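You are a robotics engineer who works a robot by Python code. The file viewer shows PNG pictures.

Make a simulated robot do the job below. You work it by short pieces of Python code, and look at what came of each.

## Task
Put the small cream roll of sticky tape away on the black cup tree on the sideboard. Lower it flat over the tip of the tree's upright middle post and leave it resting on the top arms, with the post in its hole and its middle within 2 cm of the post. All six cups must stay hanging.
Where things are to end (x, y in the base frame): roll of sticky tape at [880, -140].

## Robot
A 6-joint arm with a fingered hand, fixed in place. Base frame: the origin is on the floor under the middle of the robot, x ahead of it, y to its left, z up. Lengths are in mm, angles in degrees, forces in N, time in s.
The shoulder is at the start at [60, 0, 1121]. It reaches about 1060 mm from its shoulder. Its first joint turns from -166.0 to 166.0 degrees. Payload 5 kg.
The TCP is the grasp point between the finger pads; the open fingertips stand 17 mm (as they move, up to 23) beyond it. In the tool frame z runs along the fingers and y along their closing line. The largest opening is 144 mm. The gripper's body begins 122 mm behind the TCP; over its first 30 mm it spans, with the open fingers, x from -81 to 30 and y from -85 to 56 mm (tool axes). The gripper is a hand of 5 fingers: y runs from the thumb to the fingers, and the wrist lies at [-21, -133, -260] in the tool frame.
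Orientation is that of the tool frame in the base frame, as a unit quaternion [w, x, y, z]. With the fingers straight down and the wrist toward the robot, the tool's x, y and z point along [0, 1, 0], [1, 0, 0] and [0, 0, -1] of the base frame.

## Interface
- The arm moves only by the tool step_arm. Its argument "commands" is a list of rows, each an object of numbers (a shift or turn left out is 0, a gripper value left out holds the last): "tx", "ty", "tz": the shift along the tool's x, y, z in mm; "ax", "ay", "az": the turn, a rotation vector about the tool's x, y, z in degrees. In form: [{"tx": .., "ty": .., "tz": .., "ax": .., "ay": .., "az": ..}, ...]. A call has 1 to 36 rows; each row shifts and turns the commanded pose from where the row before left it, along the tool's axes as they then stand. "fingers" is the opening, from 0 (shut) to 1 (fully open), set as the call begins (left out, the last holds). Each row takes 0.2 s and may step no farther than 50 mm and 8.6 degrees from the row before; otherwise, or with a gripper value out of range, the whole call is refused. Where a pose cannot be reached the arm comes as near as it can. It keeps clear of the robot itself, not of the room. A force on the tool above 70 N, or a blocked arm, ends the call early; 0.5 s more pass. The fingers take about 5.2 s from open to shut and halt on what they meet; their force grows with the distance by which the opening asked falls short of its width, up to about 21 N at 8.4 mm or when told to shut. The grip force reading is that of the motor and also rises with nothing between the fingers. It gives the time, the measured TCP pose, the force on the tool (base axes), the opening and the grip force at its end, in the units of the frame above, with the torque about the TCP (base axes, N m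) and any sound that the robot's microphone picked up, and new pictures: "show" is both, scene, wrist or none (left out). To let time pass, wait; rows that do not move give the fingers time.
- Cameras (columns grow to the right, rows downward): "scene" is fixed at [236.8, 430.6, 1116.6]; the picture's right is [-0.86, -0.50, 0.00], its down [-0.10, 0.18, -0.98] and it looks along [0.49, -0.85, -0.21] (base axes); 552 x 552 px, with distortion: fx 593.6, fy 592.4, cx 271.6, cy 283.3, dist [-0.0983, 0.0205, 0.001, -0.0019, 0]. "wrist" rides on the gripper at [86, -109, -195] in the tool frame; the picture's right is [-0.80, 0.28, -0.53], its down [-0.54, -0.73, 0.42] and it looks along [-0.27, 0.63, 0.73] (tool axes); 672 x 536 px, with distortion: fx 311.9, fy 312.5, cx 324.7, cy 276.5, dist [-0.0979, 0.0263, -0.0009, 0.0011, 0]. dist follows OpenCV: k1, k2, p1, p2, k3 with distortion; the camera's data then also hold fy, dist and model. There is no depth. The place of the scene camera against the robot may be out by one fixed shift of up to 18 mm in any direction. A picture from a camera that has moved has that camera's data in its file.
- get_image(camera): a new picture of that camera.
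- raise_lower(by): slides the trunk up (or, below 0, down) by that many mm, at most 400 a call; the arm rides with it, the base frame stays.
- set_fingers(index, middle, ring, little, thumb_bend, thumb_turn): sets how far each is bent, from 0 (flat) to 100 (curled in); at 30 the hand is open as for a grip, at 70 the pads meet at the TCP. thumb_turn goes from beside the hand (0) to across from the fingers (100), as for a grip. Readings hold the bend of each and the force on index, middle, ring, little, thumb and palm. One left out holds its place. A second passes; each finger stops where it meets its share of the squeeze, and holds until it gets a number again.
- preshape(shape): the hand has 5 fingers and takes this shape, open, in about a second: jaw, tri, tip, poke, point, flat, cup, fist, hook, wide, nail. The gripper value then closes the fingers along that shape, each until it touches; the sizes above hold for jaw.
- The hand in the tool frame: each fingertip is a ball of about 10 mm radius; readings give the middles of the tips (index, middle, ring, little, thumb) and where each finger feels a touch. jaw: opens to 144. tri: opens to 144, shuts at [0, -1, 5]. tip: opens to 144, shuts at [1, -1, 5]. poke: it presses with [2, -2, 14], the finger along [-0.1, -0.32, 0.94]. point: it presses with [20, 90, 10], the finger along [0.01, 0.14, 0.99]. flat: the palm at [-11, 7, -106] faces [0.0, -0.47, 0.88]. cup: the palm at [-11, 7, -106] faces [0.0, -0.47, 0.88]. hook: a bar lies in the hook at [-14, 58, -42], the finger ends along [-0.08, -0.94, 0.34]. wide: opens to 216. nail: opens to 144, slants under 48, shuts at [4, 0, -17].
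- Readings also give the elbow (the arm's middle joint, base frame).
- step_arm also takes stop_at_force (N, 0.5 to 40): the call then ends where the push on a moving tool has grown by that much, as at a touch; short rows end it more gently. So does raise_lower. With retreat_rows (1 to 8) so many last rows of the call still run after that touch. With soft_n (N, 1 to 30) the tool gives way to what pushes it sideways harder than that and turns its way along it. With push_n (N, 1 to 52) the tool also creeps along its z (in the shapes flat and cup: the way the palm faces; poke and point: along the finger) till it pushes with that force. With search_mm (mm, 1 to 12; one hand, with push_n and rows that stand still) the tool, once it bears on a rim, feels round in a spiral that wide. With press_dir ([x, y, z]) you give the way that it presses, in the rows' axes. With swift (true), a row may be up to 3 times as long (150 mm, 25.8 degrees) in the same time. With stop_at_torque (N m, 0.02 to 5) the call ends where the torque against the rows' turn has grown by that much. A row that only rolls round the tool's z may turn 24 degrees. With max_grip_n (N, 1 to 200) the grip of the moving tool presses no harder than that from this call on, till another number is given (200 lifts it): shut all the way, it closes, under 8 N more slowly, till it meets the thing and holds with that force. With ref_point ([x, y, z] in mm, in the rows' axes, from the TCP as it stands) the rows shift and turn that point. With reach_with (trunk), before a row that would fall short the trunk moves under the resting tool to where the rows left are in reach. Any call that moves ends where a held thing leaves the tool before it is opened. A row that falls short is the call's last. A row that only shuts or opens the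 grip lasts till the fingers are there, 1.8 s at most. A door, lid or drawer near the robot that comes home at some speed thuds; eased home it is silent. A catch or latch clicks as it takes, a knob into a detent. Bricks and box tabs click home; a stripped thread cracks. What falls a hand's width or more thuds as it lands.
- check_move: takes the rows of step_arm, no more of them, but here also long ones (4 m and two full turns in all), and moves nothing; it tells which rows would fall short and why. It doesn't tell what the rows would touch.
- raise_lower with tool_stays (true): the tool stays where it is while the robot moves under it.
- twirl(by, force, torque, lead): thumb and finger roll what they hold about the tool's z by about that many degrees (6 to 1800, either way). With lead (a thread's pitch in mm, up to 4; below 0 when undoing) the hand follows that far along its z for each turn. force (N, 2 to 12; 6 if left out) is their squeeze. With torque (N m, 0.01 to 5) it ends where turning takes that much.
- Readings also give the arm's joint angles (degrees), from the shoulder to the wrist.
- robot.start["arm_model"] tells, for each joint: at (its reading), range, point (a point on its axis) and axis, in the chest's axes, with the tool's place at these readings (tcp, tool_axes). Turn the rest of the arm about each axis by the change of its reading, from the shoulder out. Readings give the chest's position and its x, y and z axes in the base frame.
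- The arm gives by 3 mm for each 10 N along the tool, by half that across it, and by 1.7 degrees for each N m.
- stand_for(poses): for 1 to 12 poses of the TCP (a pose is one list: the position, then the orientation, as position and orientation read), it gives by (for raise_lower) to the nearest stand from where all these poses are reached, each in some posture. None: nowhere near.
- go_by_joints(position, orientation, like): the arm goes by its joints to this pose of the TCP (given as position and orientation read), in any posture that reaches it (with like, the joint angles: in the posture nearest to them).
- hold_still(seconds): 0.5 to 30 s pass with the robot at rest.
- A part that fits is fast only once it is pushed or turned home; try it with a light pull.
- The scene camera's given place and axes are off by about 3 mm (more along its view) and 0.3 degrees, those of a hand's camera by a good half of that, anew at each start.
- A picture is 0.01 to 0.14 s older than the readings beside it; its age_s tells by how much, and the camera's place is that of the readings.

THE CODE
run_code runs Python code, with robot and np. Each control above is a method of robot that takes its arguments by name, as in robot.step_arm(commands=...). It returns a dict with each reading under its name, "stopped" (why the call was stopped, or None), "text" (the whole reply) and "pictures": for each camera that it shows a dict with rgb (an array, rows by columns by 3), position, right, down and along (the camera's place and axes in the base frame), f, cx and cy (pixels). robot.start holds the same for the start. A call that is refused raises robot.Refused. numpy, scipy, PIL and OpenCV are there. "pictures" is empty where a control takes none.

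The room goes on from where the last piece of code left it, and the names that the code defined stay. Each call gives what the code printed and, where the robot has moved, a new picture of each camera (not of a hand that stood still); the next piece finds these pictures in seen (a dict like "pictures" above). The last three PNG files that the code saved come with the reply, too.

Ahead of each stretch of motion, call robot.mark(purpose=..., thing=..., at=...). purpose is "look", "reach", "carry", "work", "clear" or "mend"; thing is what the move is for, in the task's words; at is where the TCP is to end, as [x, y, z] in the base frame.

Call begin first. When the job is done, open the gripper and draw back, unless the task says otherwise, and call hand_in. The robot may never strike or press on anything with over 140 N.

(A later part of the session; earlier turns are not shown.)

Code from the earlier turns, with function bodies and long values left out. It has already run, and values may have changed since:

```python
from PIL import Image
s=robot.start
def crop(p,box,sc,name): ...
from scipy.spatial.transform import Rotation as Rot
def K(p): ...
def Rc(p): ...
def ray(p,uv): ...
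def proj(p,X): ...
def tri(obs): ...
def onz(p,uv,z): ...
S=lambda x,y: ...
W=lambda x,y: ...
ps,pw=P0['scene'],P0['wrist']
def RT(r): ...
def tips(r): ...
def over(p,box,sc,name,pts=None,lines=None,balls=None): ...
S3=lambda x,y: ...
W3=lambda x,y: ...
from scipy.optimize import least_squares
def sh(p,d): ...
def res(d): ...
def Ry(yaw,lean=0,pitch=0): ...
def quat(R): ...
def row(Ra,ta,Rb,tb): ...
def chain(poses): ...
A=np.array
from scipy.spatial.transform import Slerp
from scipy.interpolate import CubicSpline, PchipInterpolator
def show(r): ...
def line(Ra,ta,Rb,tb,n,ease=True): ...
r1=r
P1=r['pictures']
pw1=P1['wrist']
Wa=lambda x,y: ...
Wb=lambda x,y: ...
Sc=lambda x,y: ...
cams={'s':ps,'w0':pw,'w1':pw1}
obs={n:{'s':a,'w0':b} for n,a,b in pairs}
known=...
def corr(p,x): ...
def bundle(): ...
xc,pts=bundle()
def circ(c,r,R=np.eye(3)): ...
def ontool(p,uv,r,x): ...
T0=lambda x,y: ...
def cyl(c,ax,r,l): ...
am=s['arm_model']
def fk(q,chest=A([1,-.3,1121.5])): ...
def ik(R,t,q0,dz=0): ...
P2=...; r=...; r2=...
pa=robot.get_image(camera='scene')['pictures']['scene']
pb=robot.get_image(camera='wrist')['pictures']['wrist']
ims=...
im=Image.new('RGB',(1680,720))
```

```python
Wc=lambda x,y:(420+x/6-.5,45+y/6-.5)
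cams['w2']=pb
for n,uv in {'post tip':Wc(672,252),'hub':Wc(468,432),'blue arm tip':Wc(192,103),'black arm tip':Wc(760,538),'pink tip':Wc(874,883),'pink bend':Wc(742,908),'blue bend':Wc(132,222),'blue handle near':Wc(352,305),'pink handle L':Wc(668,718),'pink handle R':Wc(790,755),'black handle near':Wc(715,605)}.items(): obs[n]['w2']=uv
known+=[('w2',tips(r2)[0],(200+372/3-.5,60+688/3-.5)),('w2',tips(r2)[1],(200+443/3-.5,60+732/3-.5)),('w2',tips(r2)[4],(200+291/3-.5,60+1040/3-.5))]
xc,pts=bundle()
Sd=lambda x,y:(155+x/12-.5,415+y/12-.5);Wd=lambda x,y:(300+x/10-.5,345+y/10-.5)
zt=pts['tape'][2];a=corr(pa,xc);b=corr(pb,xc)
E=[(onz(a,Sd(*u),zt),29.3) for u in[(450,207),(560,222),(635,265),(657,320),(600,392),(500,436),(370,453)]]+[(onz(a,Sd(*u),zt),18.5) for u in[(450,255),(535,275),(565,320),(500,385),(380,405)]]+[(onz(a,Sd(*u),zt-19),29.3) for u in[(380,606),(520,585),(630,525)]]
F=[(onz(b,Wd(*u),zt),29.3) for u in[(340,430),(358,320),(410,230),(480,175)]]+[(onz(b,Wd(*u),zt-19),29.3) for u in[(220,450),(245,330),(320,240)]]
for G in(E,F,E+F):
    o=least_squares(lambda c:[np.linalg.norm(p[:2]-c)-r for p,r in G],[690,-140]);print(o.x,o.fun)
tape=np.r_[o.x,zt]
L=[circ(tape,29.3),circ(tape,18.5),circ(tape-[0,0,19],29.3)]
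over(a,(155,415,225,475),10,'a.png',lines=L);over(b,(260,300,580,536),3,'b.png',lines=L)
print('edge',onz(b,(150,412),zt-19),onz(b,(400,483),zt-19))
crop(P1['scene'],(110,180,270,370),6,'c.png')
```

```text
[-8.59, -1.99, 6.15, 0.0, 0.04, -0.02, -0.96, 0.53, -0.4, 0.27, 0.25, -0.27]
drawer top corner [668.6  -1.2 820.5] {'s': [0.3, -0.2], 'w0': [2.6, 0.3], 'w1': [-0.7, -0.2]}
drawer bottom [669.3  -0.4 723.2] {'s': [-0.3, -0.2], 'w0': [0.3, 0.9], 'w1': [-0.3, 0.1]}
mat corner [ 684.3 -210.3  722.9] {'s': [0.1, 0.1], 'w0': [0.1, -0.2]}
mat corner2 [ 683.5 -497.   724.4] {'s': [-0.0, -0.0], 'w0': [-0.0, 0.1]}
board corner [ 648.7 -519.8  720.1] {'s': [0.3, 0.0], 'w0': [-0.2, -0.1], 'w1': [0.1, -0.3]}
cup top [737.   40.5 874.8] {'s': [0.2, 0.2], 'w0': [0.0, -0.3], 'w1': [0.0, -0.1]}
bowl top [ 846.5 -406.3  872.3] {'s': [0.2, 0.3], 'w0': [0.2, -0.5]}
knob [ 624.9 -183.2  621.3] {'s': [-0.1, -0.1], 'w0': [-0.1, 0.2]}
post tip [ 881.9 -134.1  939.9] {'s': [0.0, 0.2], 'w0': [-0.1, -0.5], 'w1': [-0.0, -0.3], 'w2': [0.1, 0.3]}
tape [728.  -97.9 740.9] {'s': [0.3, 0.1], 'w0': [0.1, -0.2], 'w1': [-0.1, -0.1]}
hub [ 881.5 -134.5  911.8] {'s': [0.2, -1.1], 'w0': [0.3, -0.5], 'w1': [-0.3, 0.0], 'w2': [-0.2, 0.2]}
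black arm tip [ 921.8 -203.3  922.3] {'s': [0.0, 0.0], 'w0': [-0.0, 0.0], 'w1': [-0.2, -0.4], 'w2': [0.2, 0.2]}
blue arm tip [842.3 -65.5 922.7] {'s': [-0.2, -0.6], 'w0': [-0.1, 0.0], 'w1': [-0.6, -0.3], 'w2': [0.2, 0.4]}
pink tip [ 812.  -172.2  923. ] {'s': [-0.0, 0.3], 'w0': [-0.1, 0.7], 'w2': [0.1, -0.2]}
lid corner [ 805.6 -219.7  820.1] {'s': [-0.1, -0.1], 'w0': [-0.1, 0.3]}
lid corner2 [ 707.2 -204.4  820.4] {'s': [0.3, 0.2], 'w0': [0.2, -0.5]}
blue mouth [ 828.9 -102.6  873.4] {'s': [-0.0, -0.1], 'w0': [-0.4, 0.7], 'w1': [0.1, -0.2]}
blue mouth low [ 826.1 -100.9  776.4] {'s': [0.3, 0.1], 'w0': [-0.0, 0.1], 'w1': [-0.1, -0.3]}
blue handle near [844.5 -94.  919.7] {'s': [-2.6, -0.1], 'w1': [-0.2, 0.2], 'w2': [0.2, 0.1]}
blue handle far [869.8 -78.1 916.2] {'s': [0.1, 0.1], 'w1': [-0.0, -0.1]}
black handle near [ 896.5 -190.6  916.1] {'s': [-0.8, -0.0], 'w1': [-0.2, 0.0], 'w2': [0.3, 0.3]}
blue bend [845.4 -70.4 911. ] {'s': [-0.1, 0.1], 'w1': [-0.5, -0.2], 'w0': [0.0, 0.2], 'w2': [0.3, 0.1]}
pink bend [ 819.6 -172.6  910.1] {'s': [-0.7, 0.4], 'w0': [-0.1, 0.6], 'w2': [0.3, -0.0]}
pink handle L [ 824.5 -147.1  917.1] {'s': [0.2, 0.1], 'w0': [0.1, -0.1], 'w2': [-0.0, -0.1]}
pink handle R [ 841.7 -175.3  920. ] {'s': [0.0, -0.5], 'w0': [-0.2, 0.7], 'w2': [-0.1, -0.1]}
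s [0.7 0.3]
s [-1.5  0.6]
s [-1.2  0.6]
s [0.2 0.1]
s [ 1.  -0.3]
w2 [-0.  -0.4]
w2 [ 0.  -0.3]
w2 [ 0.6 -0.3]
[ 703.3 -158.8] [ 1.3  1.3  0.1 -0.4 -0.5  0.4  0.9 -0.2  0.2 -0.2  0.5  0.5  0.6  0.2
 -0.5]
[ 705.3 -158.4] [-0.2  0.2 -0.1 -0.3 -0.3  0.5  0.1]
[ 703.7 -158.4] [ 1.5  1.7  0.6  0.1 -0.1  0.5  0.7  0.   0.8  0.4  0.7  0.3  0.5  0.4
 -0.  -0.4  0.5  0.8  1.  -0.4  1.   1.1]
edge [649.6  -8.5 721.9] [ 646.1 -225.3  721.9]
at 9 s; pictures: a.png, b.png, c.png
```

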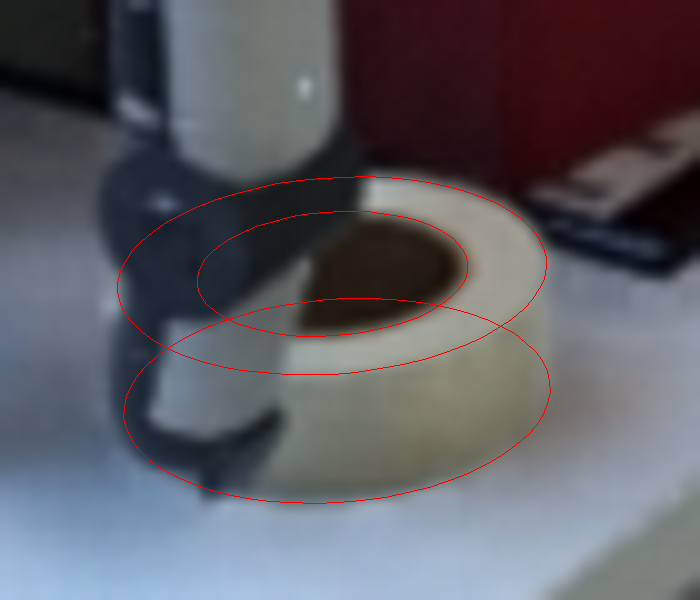

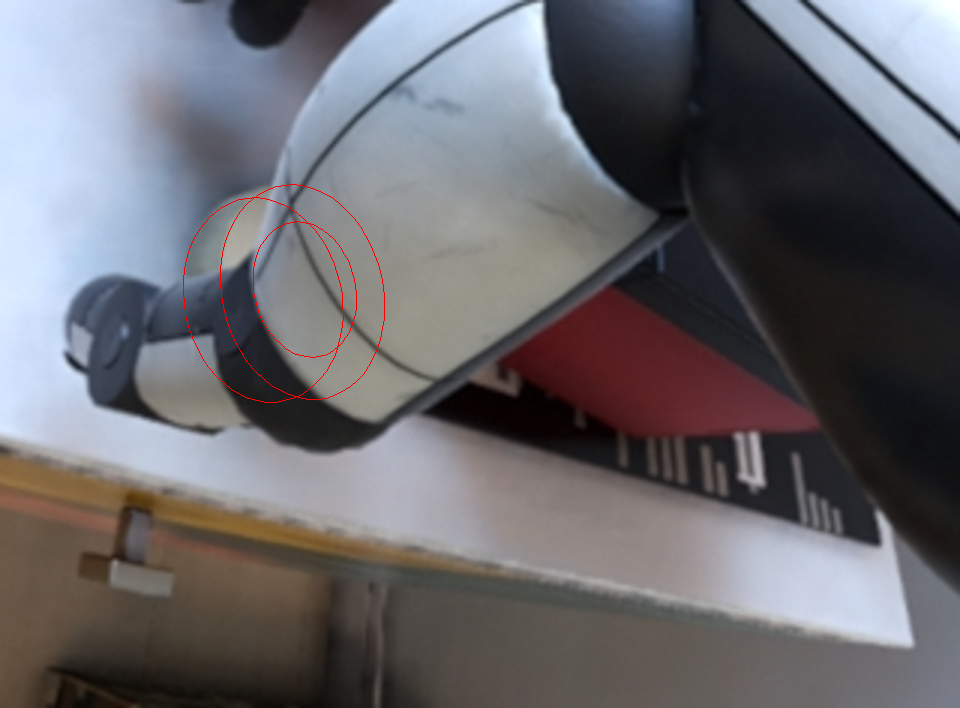

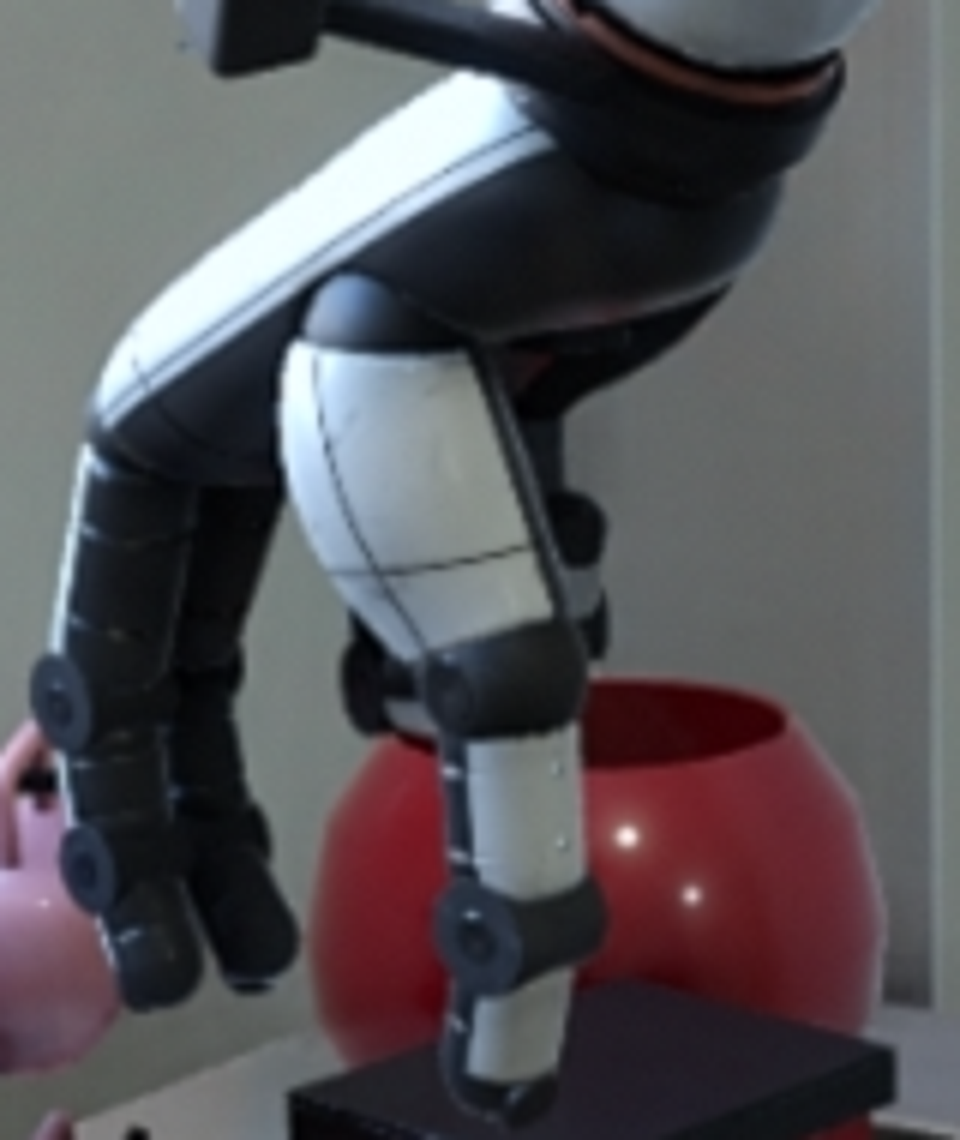

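```python
psc=corr(ps,xc)
for n,uv,x in [('ringPIP',(170,294.7),-28),('littleDIP',(206,284),-55),('littletip',(205.8,267.5),-52)]: print(n,ontool(psc,uv,r1,x))
c0=pts['lid corner2'];e1=pts['lid corner']-c0;e1[2]=0;e1/=np.linalg.norm(e1);e2=A([e1[1],-e1[0],0])
def dbox(p):
    d=p-c0;u=A([d@e1,d@e2,d[2]]);return np.linalg.norm(u-np.clip(u,[0,0,-100],[100,135,0]))
hand=[([-39,26,-58],14),([-36,-9,-57],13),([-60,20,-66],14),([-54,-10,-66],13),([-52,-11,-88],11),([-68,30,-115],15),([-16,28,-54],14),([-14,-8,-52],13),([0,48,5],11),([0,-48,5],11)]
for lean in(0,-20,-28,-32):
    R=Ry(0,lean);t=np.r_[tape[:2],735]-R@[0,0,5]
    print(lean,R[:,2].round(2).tolist(),[round(dbox(t+R@A(p))-r) for p,r in hand],'cam',t+R@[86,-109,-195])
Rg=Ry(0,-28);q=A(r2['joint angles'])
for R,t in line(*RT(r2),Rg,[704,-156,765],5,False)+[(Rg,A([704,-156,740])),(Ry(-3,-28),A([700,-145,850])),(Ry(-8,-28),A([740,-138,975])),(Ry(-15,-28),A([878,-135,980])),(Ry(-15,-28),A([878,-135,930]))]:
    q,e=ik(R,t,q,-120);print(t,q,round(e,2),'cam',t+R@[86,-109,-195])
w0=corr(pw,xc);w1=corr(pw1,xc)
print('bottle',tri([(w0,(171.5,55)),(w1,(213,92))]),'jar',tri([(w0,(130.5,51)),(w1,(106,92))]),'machine',onz(w0,(52,83),820),onz(w0,(124,33),820))
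```

```text
ringPIP [-28.   28.2 -51.2]
littleDIP [-55.  -11.5 -67.1]
littletip [-52.  -15.6 -89. ]
0 [0.0, 0.0, -1.0] [-4, 3, -14, -1, 4, 20, 19, 21, 41, 58] cam [594.7 -72.4 935. ]
-20 [0.0, -0.34, -0.94] [20, 23, 2, 11, 27, 42, 40, 41, 41, 58] cam [594.7  -9.1 893.5]
-28 [0.0, -0.47, -0.88] [30, 32, 15, 22, 40, 55, 49, 49, 41, 58] cam [594.7  11.5 871.2]
-32 [0.0, -0.53, -0.85] [35, 37, 22, 27, 46, 61, 53, 52, 41, 58] cam [594.7  20.6 859. ]
[723.5 -98.7 765. ] [ 10.9  31.3   0.  103.    8.3  10.5 -15.7] 0.0 cam [628.1   1.6 960.3]
[ 719.6 -110.2  765. ] [  9.8  30.7   0.  103.9 -19.3   9.5   8.3] 0.0 cam [622.4   6.1 950.3]
[ 715.7 -121.6  765. ] [  8.8  30.4   0.  104.9 -48.   10.5  32.4] 0.0 cam [616.2   9.5 938.9]
[ 711.8 -133.1  765. ] [  7.8  30.2   0.  106.  -70.3  13.1  49.4] 0.0 cam [609.6  11.6 926. ]
[ 707.9 -144.5  765. ] [  6.8  30.2   0.  107.2 -86.1  16.7  59.4] 0.0 cam [602.5  12.3 912. ]
[ 704. -156.  765.] [  5.9  30.4   0.  108.4 -97.8  20.9  64.9] 0.0 cam [595.   11.5 896.8]
[ 704 -156  740] [   5.9   33.2    0.   108.3 -106.2   21.3   73.6] 0.0 cam [595.   11.5 871.8]
[ 700 -145  850] [  3.9  21.9   0.  106.8 -71.9  27.5  37.5] 0.0 cam [599.9  28.  981.8]
[ 740 -138  975] [  1.8  20.9   0.   89.1 -55.   46.6  10.7] 0.0 cam [ 655.4   43.  1106.8]
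[ 878 -135  980] [  0.1  52.5   0.   38.3 -56.1  71.   -4. ] 0.0 cam [ 816.1   55.  1111.8]
[ 878 -135  930] [  0.1  52.2   0.   45.8 -56.7  64.1   3.4] 0.0 cam [ 816.1   55.  1061.8]
bottle (array([847. ,  31.3, 936.2]), [0.3, 0.3]) jar (array([839.2, 105.9, 894.7]), [0.1, 0.1]) machine [726.6 172.  820. ] [976.1 219.6 820. ]
at 9 s; pictures: none, as the robot has not moved
```

```python
Rg=Ry(0,-30)
robot.mark(purpose='reach',thing='roll of sticky tape',at=[704,-156,739])
r=robot.preshape(shape='tip');show(r)
Ra,ta=RT(r);tb=A([704,-156,767.])
ps_=line(Ra,ta,Rg,tb,12)
u=np.linspace(0,1,13)
ps_=[(R,t+A([-5,0,4])*np.sin(np.pi*x)) for (R,t),x in zip(ps_,u)]
if not r['stopped'] and r['bend'][1]>80:
    r=robot.step_arm(commands=chain(ps_),fingers=0.55,show='both');show(r)
    r3=r;P3=r['pictures'];print(tips(r3))
    L=[circ(tape,29.3),circ(tape,18.5)]
    over(corr(P3['scene'],xc),(100,340,260,490),6,'a.png',balls=tips(r3)[[0,4]],lines=L)
    over(corr(P3['wrist'],xc),(240,230,440,460),4,'b.png',balls=tips(r3)[[0,4]],lines=L)
```

```text
{'stopped': None, 'time_s': 9.4, 'position': [723.2, -98.5, 764.8], 'orientation': [-0.001, 0.755, 0.655, -0.001], 'wrist_force': [-1.1, 0.4, 0.7], 'ft_torque': [-0.02, 0.01, 0.0], 'opening': 139.2, 'finger_force': 0.1, 'shape': 'tip', 'bend': [31.0, 91.0, 95.0, 96.0, 28.0, 97.0], 'finger forces': [0.0, 0.1, 0.0, 0.1, 0.1, 0.0], 'fingertips': [[0.0, 79.8, 5.6], [-11.4, -6.0, -60.0], [-35.1, -9.7, -79.2], [-52.1, -11.3, -88.5], [-0.1, -82.1, 3.0]], 'joint angles': [10.9, 31.0, 0.0, 103.2, 8.3, 10.4, -15.7], 'elbow': [269.1, -41.7, 1283.4], 'trunk travel left (down, up)': [-410.0, 180.0], 'chest position': [1.0, 0.2, 1001.8]}
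{'stopped': None, 'time_s': 12.3, 'position': [703.9, -155.4, 766.5], 'orientation': [0.183, 0.684, 0.683, -0.181], 'wrist_force': [-0.4, 0.6, 0.6], 'ft_torque': [0.02, -0.01, -0.01], 'opening': 78.1, 'finger_force': 0.0, 'shape': 'tip', 'bend': [48.0, 93.0, 95.0, 96.0, 48.0, 100.0], 'finger forces': [0.0, 0.1, 0.0, 0.0, 0.0, 0.0], 'fingertips': [[0.3, 48.7, 5.9], [-13.4, -4.7, -67.6], [-34.6, -9.8, -77.9], [-52.1, -11.3, -88.5], [0.1, -51.0, 4.2]], 'joint angles': [5.0, 30.3, 0.0, 108.8, -100.3, 23.1, 66.0], 'elbow': [269.3, -18.4, 1286.8], "joints allow a turn about the tool's z of": [160.0, 0.0], 'trunk travel left (down, up)': [-410.0, 180.0], 'chest position': [0.9, 0.3, 1001.8]}
[[ 752.6 -158.1  761.4]
 [ 699.  -133.4  831.8]
 [ 693.8 -146.7  851.3]
 [ 692.3 -156.6  869.2]
 [ 652.9 -157.4  762.6]]
at 12 s; pictures: scene, wrist, a.png, b.png
```

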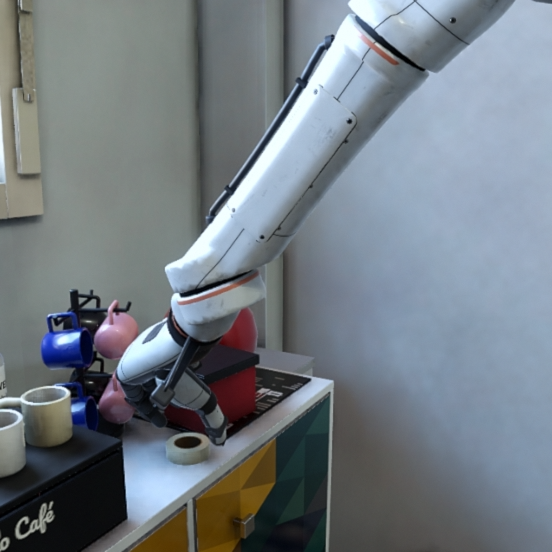

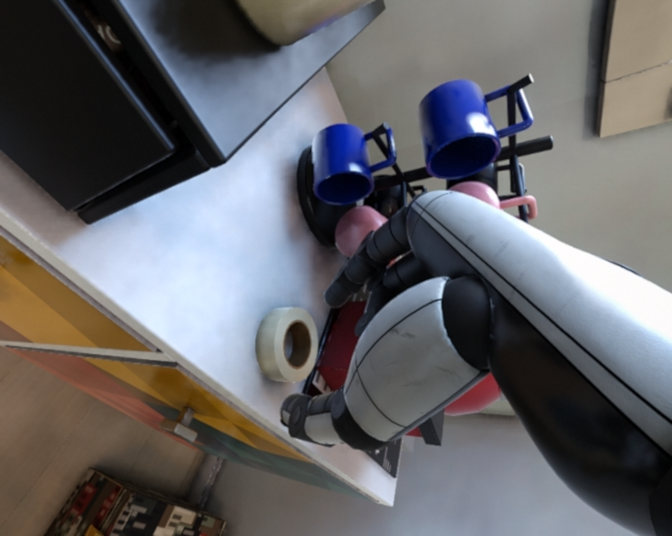

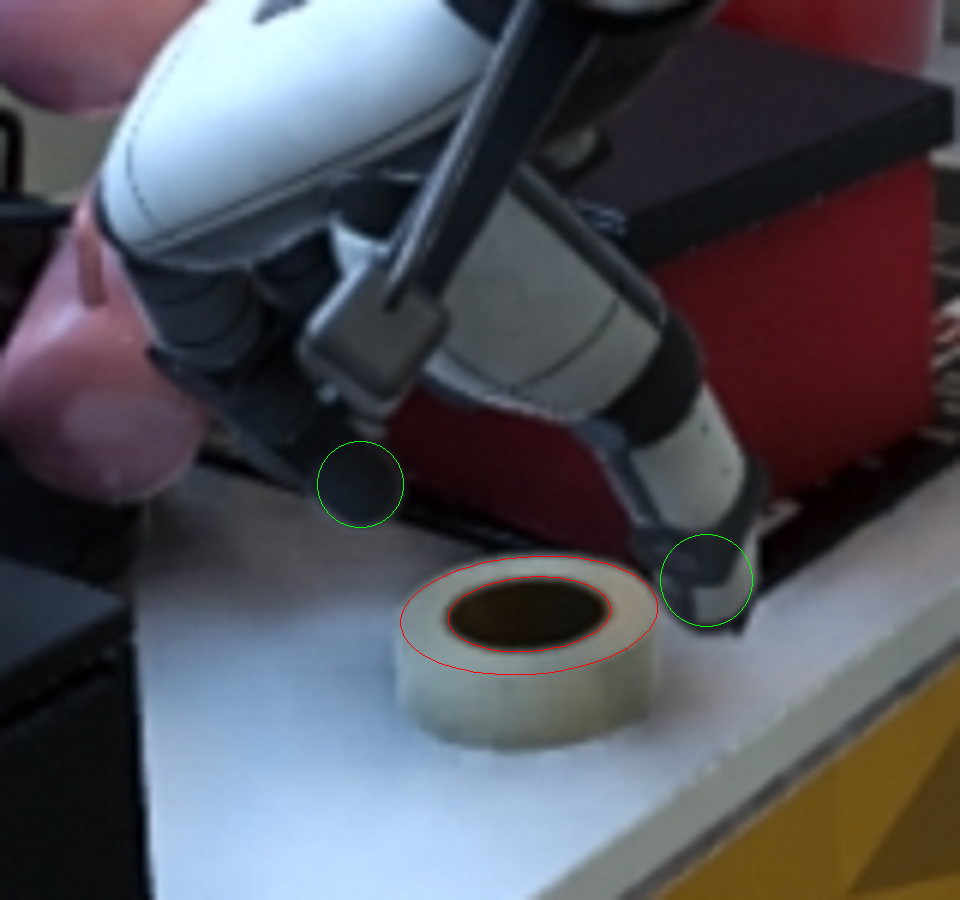

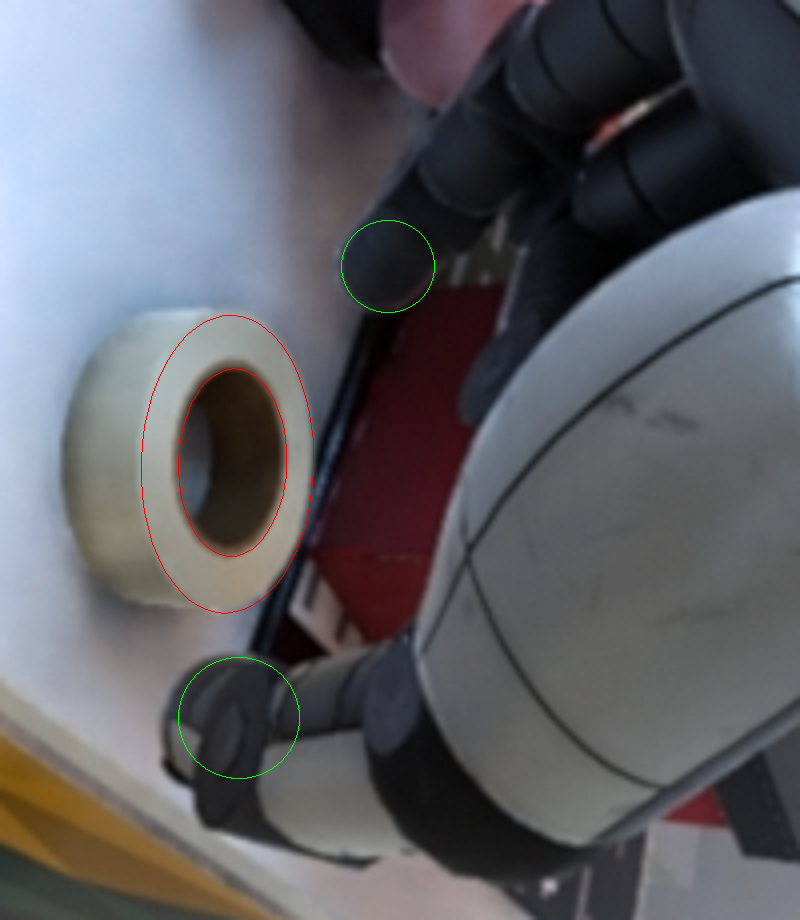

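```python
Ra,ta=RT(r3)
r=robot.step_arm(commands=chain(line(Ra,ta,Ra,ta+[1.5,-0.6,-27.3],6)),stop_at_force=5,show='both');show(r);print(tips(r)[[0,4]])
r4=r;P4=r['pictures']
tape=A([704.4,-158.4,zt]);L=[circ(tape,29.3),circ(tape,18.5)]
over(corr(P4['scene'],xc),(130,400,250,490),6,'a.png',balls=tips(r4)[[0,4]],lines=L)
w=corr(P4['wrist'],xc)
px=lambda X:w['rgb'][tuple(np.round(proj(w,X)[0][::-1]).astype(int))].mean()
ok=px(tape)<90 and px(tape+[0,24,0])>100 and px(tape+[17,17,0])>80;print(ok,px(tape),px(tape+[0,24,0]))
if ok and not r['stopped']:
    r=robot.step_arm(commands=[{}],fingers=0,max_grip_n=8,show='both');show(r);print(tips(r)[[0,4]])
    r5=r;P5=r['pictures']
    over(corr(P5['scene'],xc),(130,400,250,490),6,'b.png',balls=tips(r5)[[0,4]],lines=L)
    over(corr(P5['wrist'],xc),(240,230,440,460),4,'c.png',balls=tips(r5)[[0,4]],lines=L)
```

```text
{'stopped': None, 'time_s': 14.1, 'position': [705.3, -156.8, 739.4], 'orientation': [0.183, 0.684, 0.683, -0.181], 'wrist_force': [-0.1, 0.3, -0.5], 'ft_torque': [-0.04, 0.0, -0.02], 'opening': 78.1, 'finger_force': 0.0, 'shape': 'tip', 'bend': [48.0, 93.0, 95.0, 96.0, 48.0, 100.0], 'finger forces': [0.1, 0.0, 0.0, 0.0, 0.0, 0.0], 'fingertips': [[0.3, 48.7, 5.9], [-13.4, -4.7, -67.6], [-34.6, -9.8, -77.9], [-52.1, -11.3, -88.5], [0.1, -51.0, 4.2]], 'joint angles': [5.2, 33.6, 0.0, 108.2, -108.2, 23.5, 74.0], 'elbow': [290.0, -21.2, 1274.0], "joints allow a turn about the tool's z of": [160.0, -10.0], 'trunk travel left (down, up)': [-410.0, 180.0], 'chest position': [0.9, 0.3, 1001.8]}
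[[ 754.  -159.5  734.3]
 [ 654.3 -158.8  735.5]]
True 19.666666666666668 124.33333333333333
{'stopped': None, 'time_s': 15.9, 'position': [705.2, -157.1, 739.4], 'orientation': [0.183, 0.684, 0.683, -0.181], 'wrist_force': [-1.1, 0.1, 0.5], 'mean force': [0.02, -0.08, 0.2], 'ft_torque': [0.0, -0.01, 0.03], 'opening': 48.9, 'finger_force': 8.0, 'shape': 'tip', 'bend': [56.0, 97.0, 98.0, 99.0, 56.0, 100.0], 'finger forces': [7.4, 0.0, 0.0, 0.0, 7.3, 0.1], 'fingertips': [[0.2, 33.4, 6.4], [-12.1, -5.7, -75.7], [-35.0, -9.9, -85.0], [-51.0, -10.2, -93.7], [0.3, -36.4, 4.0]], 'touch': [[-1.5, 26.2, 6.0], None, None, None, [2.1, -28.1, 2.9]], 'joint angles': [5.2, 33.6, 0.0, 108.2, -108.3, 23.5, 74.1], 'elbow': [287.7, -22.5, 1275.4], "joints allow a turn about the tool's z of": [160.0, -10.0], 'trunk travel left (down, up)': [-410.0, 180.0], 'chest position': [1.0, 0.3, 1001.8]}
[[ 738.6 -160.1  733.9]
 [ 668.8 -158.8  735.7]]
at 16 s; pictures: scene, wrist, a.png, b.png, c.png
```

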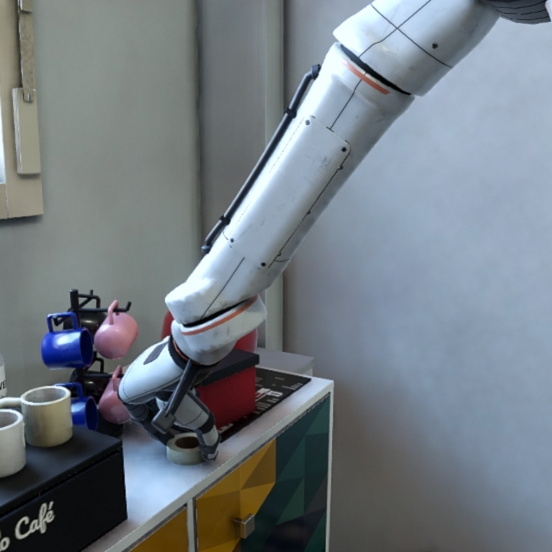

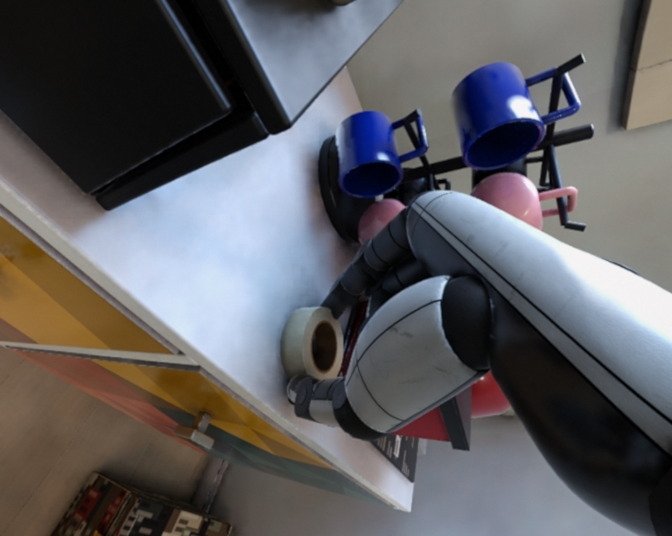

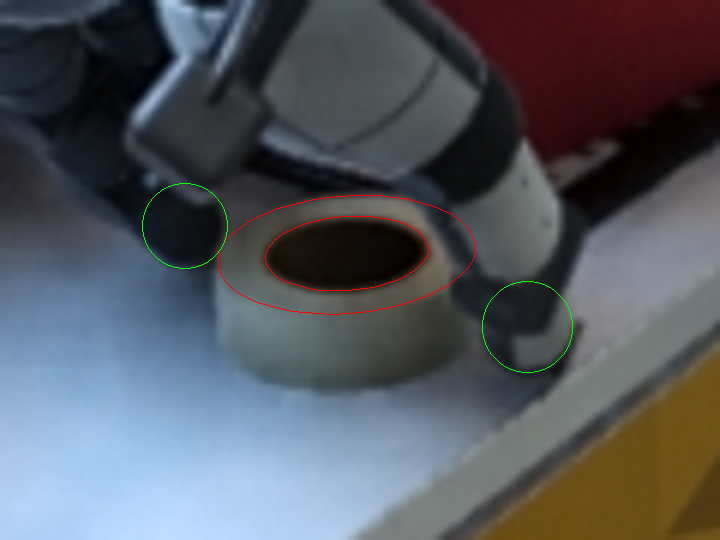

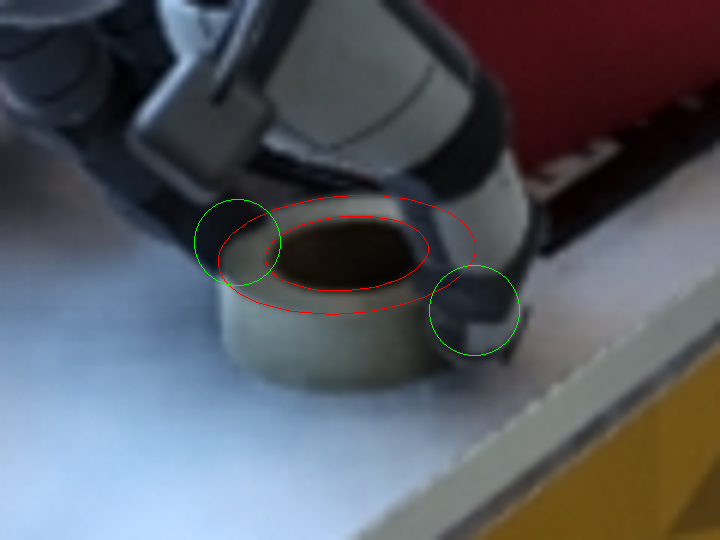

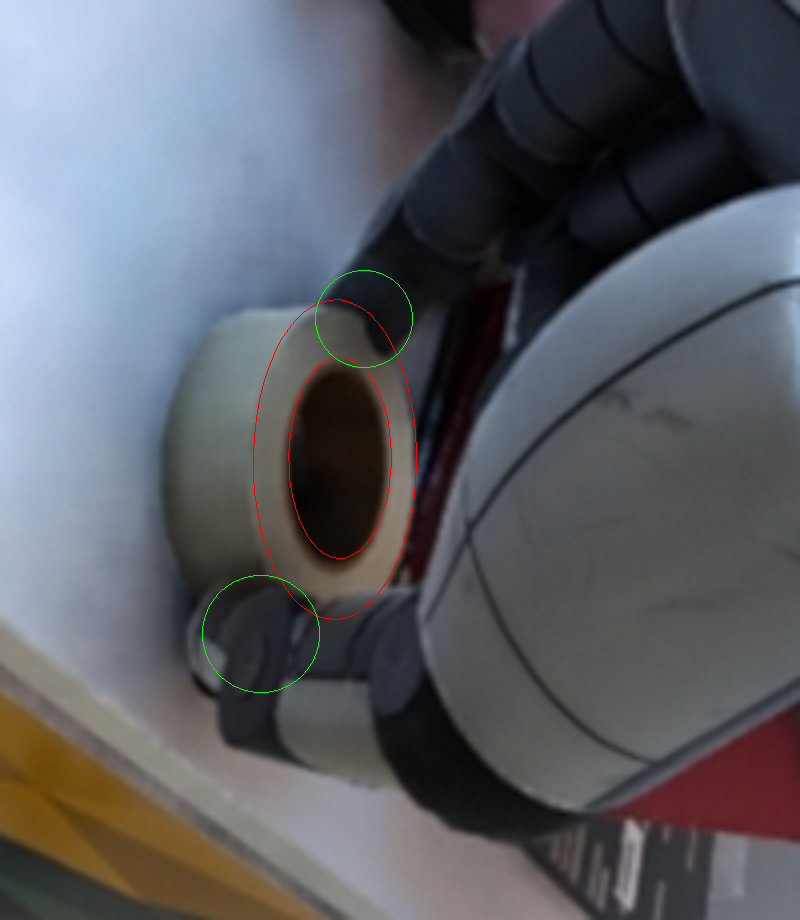

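```python
Ra,ta=RT(r5)
c_tool=Ra.T@(A([703,-158.3,zt])-ta);print(c_tool)
post=pts['post tip'];goal=A([877.5,-136.8])
Rp=Rot.from_euler('z',-17,degrees=True).as_matrix()@Ra
tp=np.r_[goal,980]-Rp@c_tool
def path(Ra,Rb,way,n,r0=0,r1_=1):
    way=A(way,float);d=np.r_[0,np.cumsum(np.linalg.norm(np.diff(way,axis=0),axis=1))];sp=PchipInterpolator(d/d[-1],way)
    u=np.linspace(0,1,n+1);u=0.2*u+0.8*(3*u**2-2*u**3);sl=Slerp([0,1],Rot.from_matrix([Ra,Rb]))
    v=np.clip((u-r0)/(r1_-r0),0,1);v=np.clip(3*v**2-2*v**3,0,1)
    return [(sl(y).as_matrix(),sp(x)) for x,y in zip(u,v)]
pp=path(Ra,Rp,[ta,ta+[0,1,50],[707,-151,870],[735,-145,955],[800,-139,988],tp],24,0.15,1)
rows=chain(pp);t=robot.check_move(commands=rows)['text'];print(t)
if t.startswith('every row'):
    robot.mark(purpose='carry',thing='roll of sticky tape',at=[float(tp[0]),float(tp[1]),931])
    r=robot.step_arm(commands=rows,show='both');show(r);r6=r;P6=r['pictures']
    def rollL(r):
        R,t=RT(r);M=R@RT(r5)[0].T;c=t+R@c_tool;print('roll top centre',c)
        return [circ(c,29.3,M),circ(c,18.5,M),circ(c-M@[0,0,19],29.3,M),circ(post,5.5)]
    L=rollL(r6)
    over(corr(P6['scene'],xc),(20,220,160,350),7,'a.png',lines=L)
    over(corr(P6['wrist'],xc),(160,240,400,460),4,'b.png',lines=L)
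```

```text
[-1.8 -2.2 -0.7]
every row is in reach
fingertips at the last pose, as now bent (base frame): [[912.0, -148.0, 972.0], [882.0, -107.0, 1049.0], [874.0, -120.0, 1069.0], [871.0, -129.0, 1085.0], [845.0, -126.0, 974.0]]
{'stopped': None, 'time_s': 21.2, 'position': [879.9, -134.1, 978.1], 'orientation': [0.154, 0.775, 0.578, -0.207], 'wrist_force': [-0.3, 0.0, 0.3], 'ft_torque': [-0.02, 0.07, -0.01], 'opening': 48.7, 'finger_force': 8.3, 'shape': 'tip', 'bend': [56.0, 100.0, 100.0, 100.0, 56.0, 100.0], 'finger forces': [7.4, 0.0, 0.1, 0.0, 7.4, 0.0], 'fingertips': [[0.2, 33.4, 6.4], [-12.5, -2.9, -83.9], [-36.6, -6.3, -93.6], [-52.2, -7.0, -100.3], [0.3, -36.4, 4.0]], 'touch': [[-1.1, 25.3, 5.5], None, None, None, [2.1, -28.1, 3.1]], 'joint angles': [-0.8, 54.8, 0.0, 34.7, -59.6, 74.5, -4.2], 'elbow': [373.2, 3.3, 1176.7], "joints allow a turn about the tool's z of": [20.0, -20.0], 'trunk travel left (down, up)': [-410.0, 180.0], 'chest position': [1.5, 0.9, 1001.0]}
roll top centre [ 877.5 -134.6  979.6]
at 21 s; pictures: scene, wrist, a.png, b.png
```

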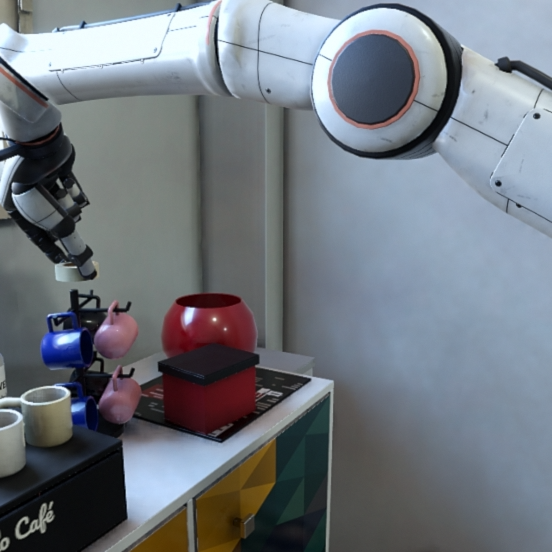

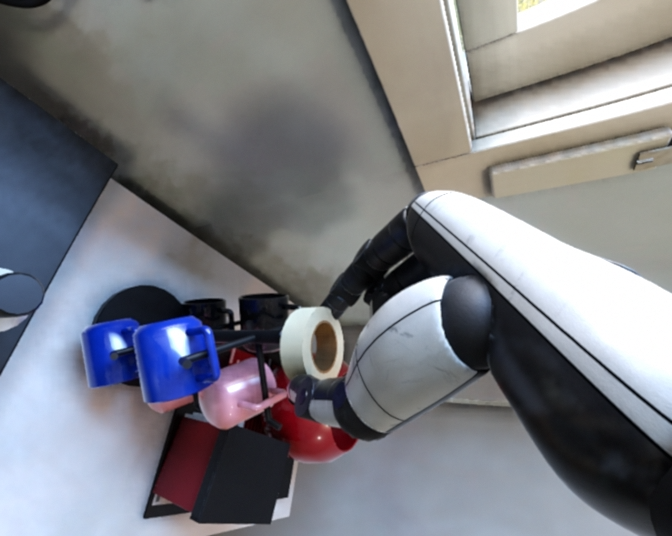

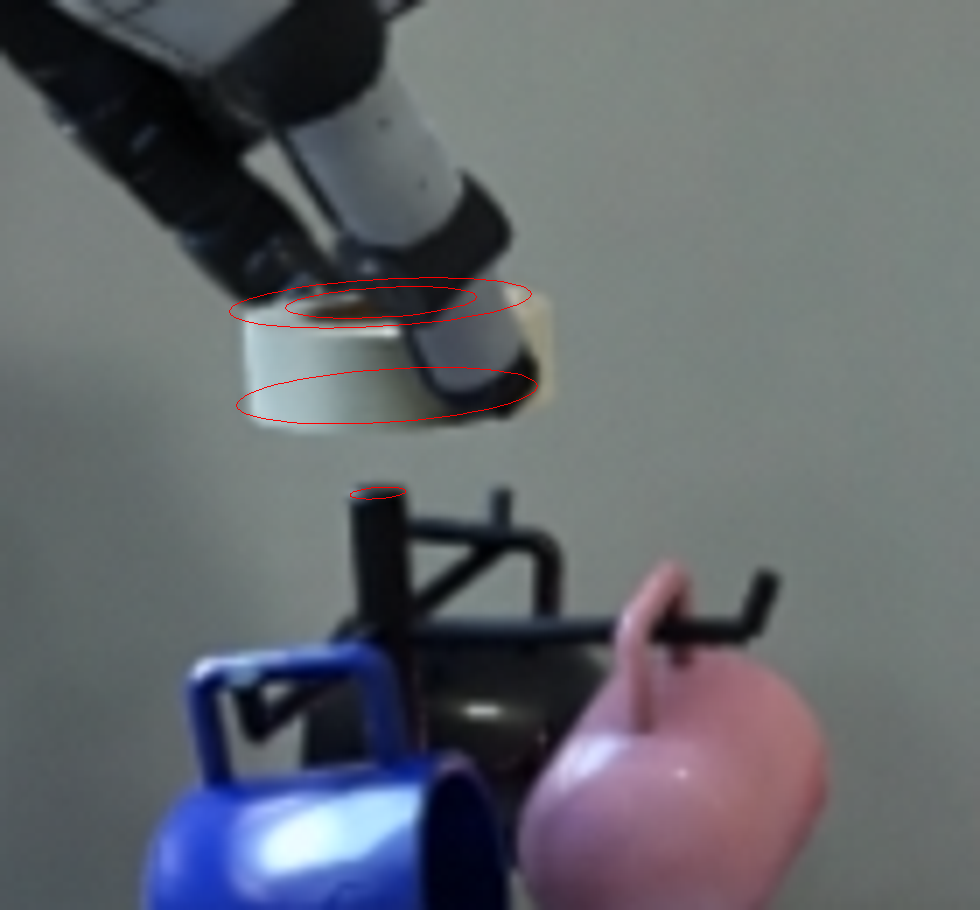

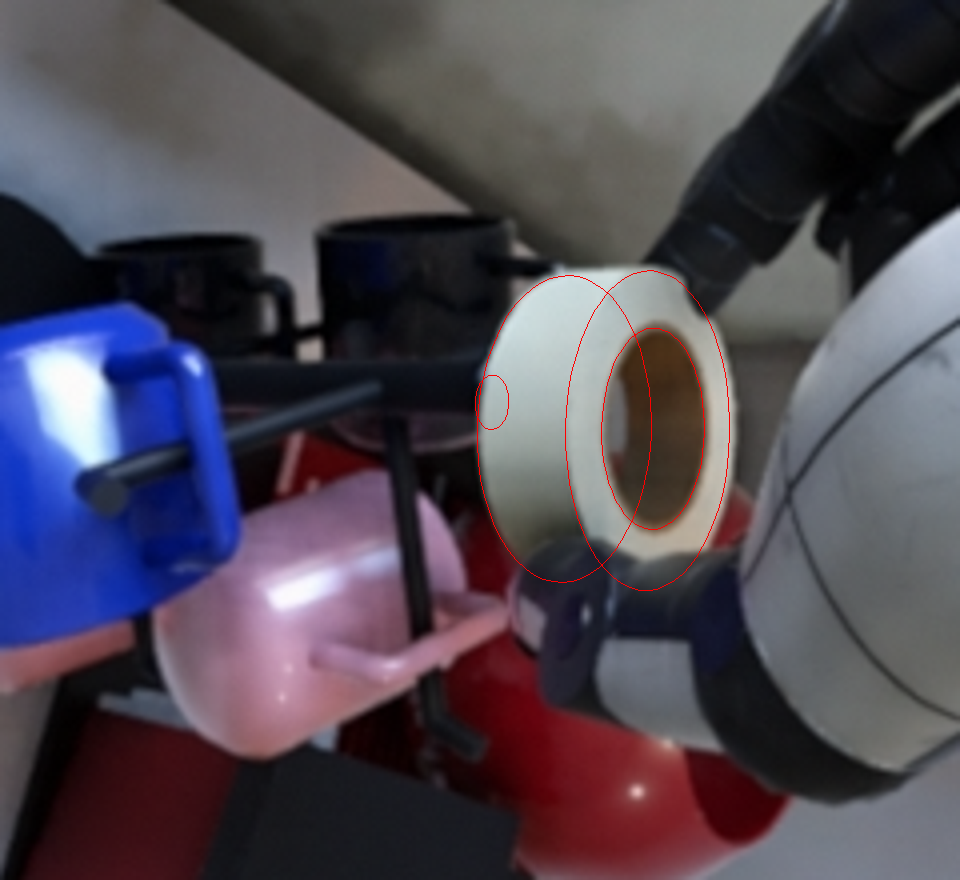

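```python
We=lambda x,y:(160+x/4-.5,240+y/4-.5);Se=lambda x,y:(20+x/7-.5,220+y/7-.5)
w=corr(P6['wrist'],xc);sc=corr(P6['scene'],xc)
R,t=RT(r6);cn=t+R@c_tool
ft=[('hub',We(392,388)),('blue arm tip',We(109,498)),('pink tip',We(482,748)),('pink bend',We(436,726)),('pink handle L',We(388,667)),('pink handle R',We(497,612)),('blue handle near',We(220,545)),('blue handle far',We(190,362))]
def f(d):
    r=[]
    for n,uv in ft: r+=list(proj(sh(w,d),pts[n])[0]-uv)
    r+=list(2*(proj(sc,cn+d-[0,0,9.5])[0]-Se(398,357)));return r
o=least_squares(f,np.zeros(3));print(o.x,o.fun);dk=o.x
print('roll top',cn+dk,'offset',(cn+dk-post))
```

```text
[-1.8 -1.9 -1.5] [ 0.3  1.1 -0.9  0.9 -1.9  2.5  0.2 -3.4  0.4  3.2  0.3  1.2  2.4 -4.6
 -0.2 -0.2  0.2 -0.5]
roll top [ 875.7 -136.5  978.1] offset [-6.2 -2.4 38.2]
at 21 s; pictures: none, as the robot has not moved
```

```python
Ra,ta=RT(r6)
dz=np.cumsum([0,3,5,5,5,5,5,5,4,3,2,1.2,1,.8,.8,.8,.8,.8,.8])
pp=[(Ra,ta+A([1.2,-0.3,0])*min(1,z/13)-[0,0,z]) for z in dz]
r=robot.step_arm(commands=chain(pp),stop_at_force=2,show='both');show(r);r7=r;P7=r['pictures']
L=rollL(r7)
crop(P7['scene'],(20,240,160,370),7,'a.png')
crop(P7['wrist'],(200,240,420,460),4,'b.png')
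```

```text
{'stopped': "stopped in row 18: the force on the tool changed by as much as was asked; the commanded pose now lies on the row's line, as far along as the tool got", 'time_s': 25.6, 'position': [881.6, -134.6, 931.5], 'orientation': [0.154, 0.774, 0.578, -0.207], 'wrist_force': [0.0, 0.6, 1.3], 'ft_torque': [-0.01, 0.01, -0.02], 'opening': 48.4, 'finger_force': 8.1, 'shape': 'tip', 'bend': [56.0, 100.0, 100.0, 100.0, 56.0, 100.0], 'finger forces': [7.5, 0.1, 0.0, 0.1, 7.6, 0.0], 'fingertips': [[-0.5, 33.0, 6.4], [-12.5, -2.9, -83.9], [-36.6, -6.3, -93.6], [-52.2, -7.0, -100.3], [0.3, -36.4, 4.0]], 'touch': [[-1.4, 25.6, 5.3], None, None, None, [1.1, -27.9, 2.9]], 'joint angles': [-0.7, 54.9, 0.0, 41.0, -59.8, 68.4, 2.6], 'elbow': [373.7, 3.5, 1175.6], "joints allow a turn about the tool's z of": [30.0, -30.0], 'trunk travel left (down, up)': [-411.0, 179.0], 'chest position': [1.5, 0.9, 1001.0], 'stopped in row 18': "the force on the tool changed by as much as was asked; the commanded pose now lies on the row's line, as far along as the tool got"}
roll top centre [ 879.2 -135.1  933. ]
at 26 s; pictures: scene, wrist, a.png, b.png
```

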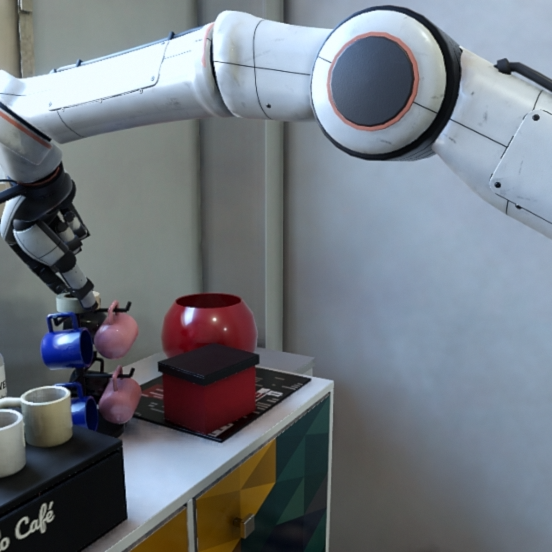

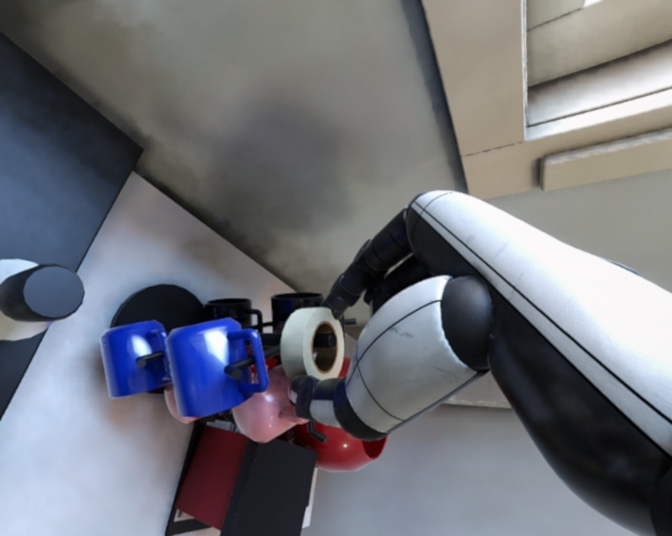

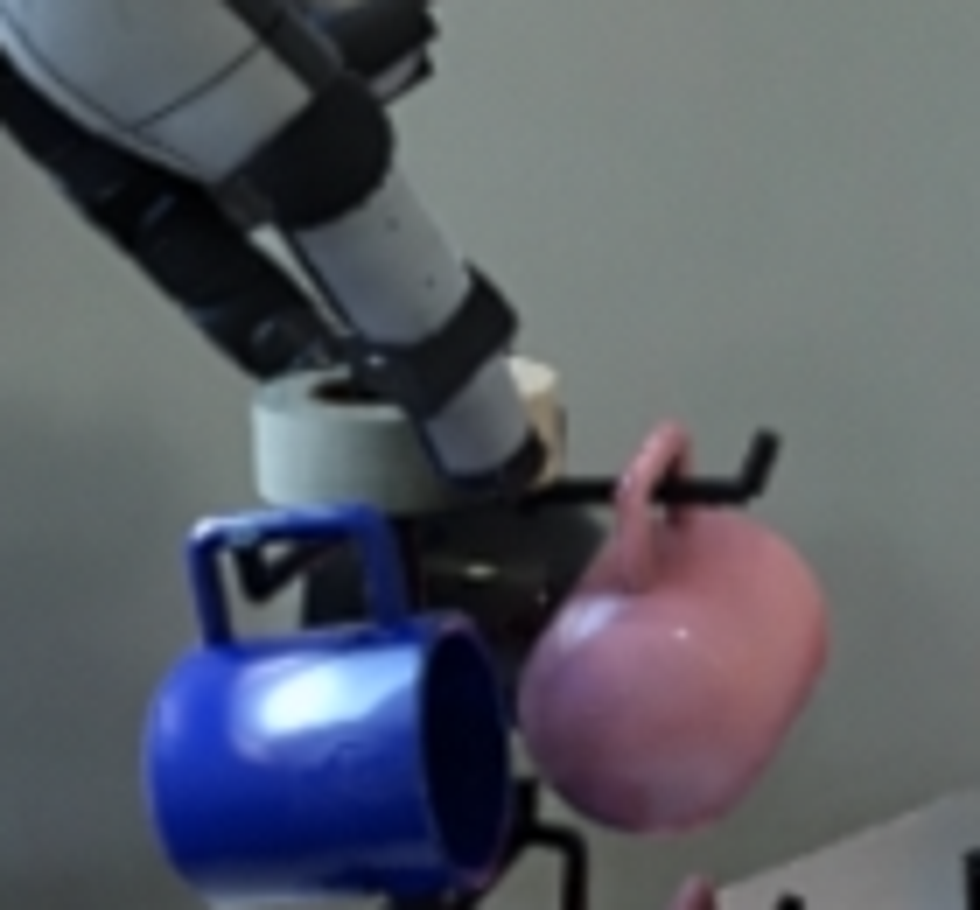

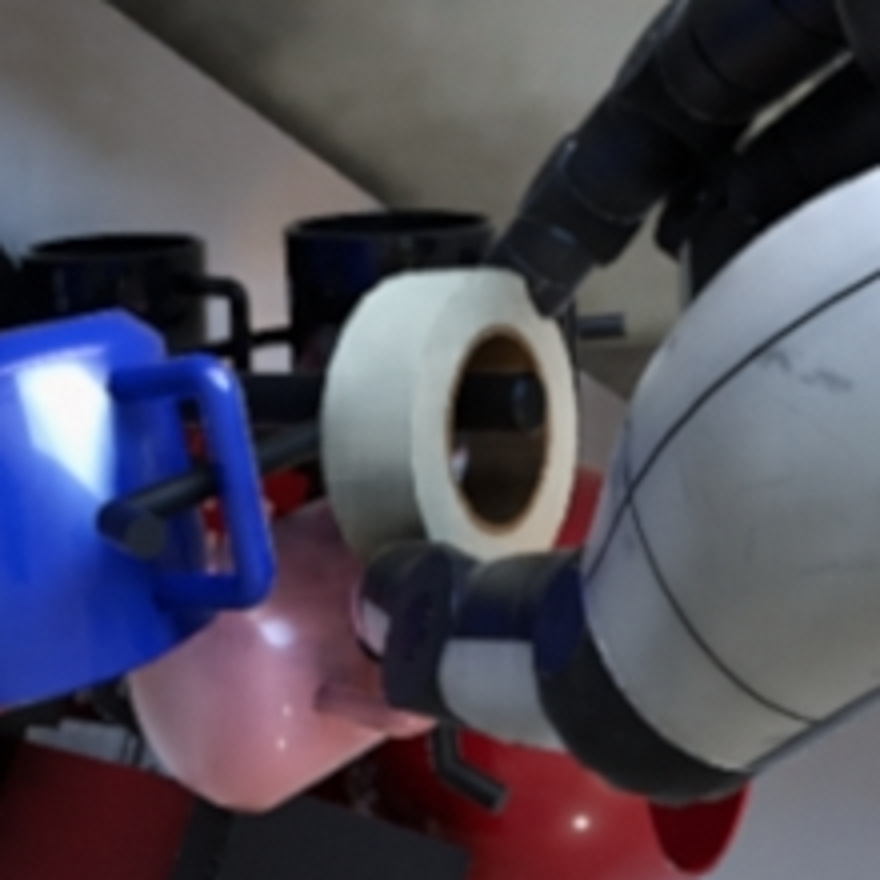

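```python
robot.mark(purpose='clear',thing='roll of sticky tape',at=[750,-125,1010])
r=robot.step_arm(commands=[{}],fingers=0.51,show='both');show(r)
crop(r['pictures']['wrist'],(200,240,420,460),4,'a.png')
if r['opening']>68 and max(r['finger forces'])<0.5:
    Ra,ta=RT(r)
    rows=chain(path(Ra,Ra,[ta,ta+[0,0,35],ta+[-30,2,66],[750,-125,1010]],12))
    r=robot.step_arm(commands=rows,show='both');show(r);r8=r
    crop(r['pictures']['scene'],(20,270,170,450),6,'b.png')
    u=proj(r['pictures']['wrist'],post)[0].astype(int)
    crop(r['pictures']['wrist'],(u[0]-150,u[1]-70,u[0]+60,u[1]+120),5,'c.png')
```

```text
{'stopped': None, 'time_s': 27.2, 'position': [881.7, -134.7, 931.2], 'orientation': [0.154, 0.774, 0.578, -0.207], 'wrist_force': [-0.3, -0.1, 0.3], 'mean force': [-0.04, -0.1, 0.3], 'ft_torque': [-0.01, -0.03, 0.0], 'opening': 73.4, 'finger_force': 0.0, 'shape': 'tip', 'bend': [49.0, 93.0, 96.0, 97.0, 50.0, 100.0], 'finger forces': [0.0, 0.0, 0.0, 0.1, 0.1, 0.0], 'fingertips': [[0.1, 46.8, 5.9], [-11.8, -4.8, -66.6], [-35.4, -8.9, -80.1], [-51.8, -10.4, -88.4], [0.3, -48.5, 4.3]], 'joint angles': [-0.7, 54.9, 0.0, 41.1, -59.8, 68.3, 2.6], 'elbow': [373.7, 3.5, 1175.6], "joints allow a turn about the tool's z of": [30.0, -30.0], 'trunk travel left (down, up)': [-411.0, 179.0], 'chest position': [1.6, 0.9, 1001.0]}
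{'stopped': None, 'time_s': 30.1, 'position': [748.5, -122.6, 1010.8], 'orientation': [0.155, 0.774, 0.578, -0.206], 'wrist_force': [-0.1, 1.0, -0.2], 'ft_torque': [-0.03, 0.02, -0.01], 'opening': 73.4, 'finger_force': 0.0, 'shape': 'tip', 'bend': [49.0, 93.0, 95.0, 96.0, 50.0, 100.0], 'finger forces': [0.1, 0.1, 0.1, 0.0, 0.1, 0.0], 'fingertips': [[0.1, 46.8, 5.9], [-11.8, -4.8, -66.6], [-35.1, -10.3, -78.3], [-51.8, -11.8, -87.4], [0.3, -48.5, 4.3]], 'joint angles': [-2.0, 24.7, 0.0, 79.0, -61.9, 62.4, 11.9], 'elbow': [243.9, 4.3, 1309.3], "joints allow a turn about the tool's z of": [90.0, -80.0], 'trunk travel left (down, up)': [-411.0, 179.0], 'chest position': [1.0, 0.9, 1001.0]}
at 30 s; pictures: scene, wrist, a.png, b.png, c.png
```

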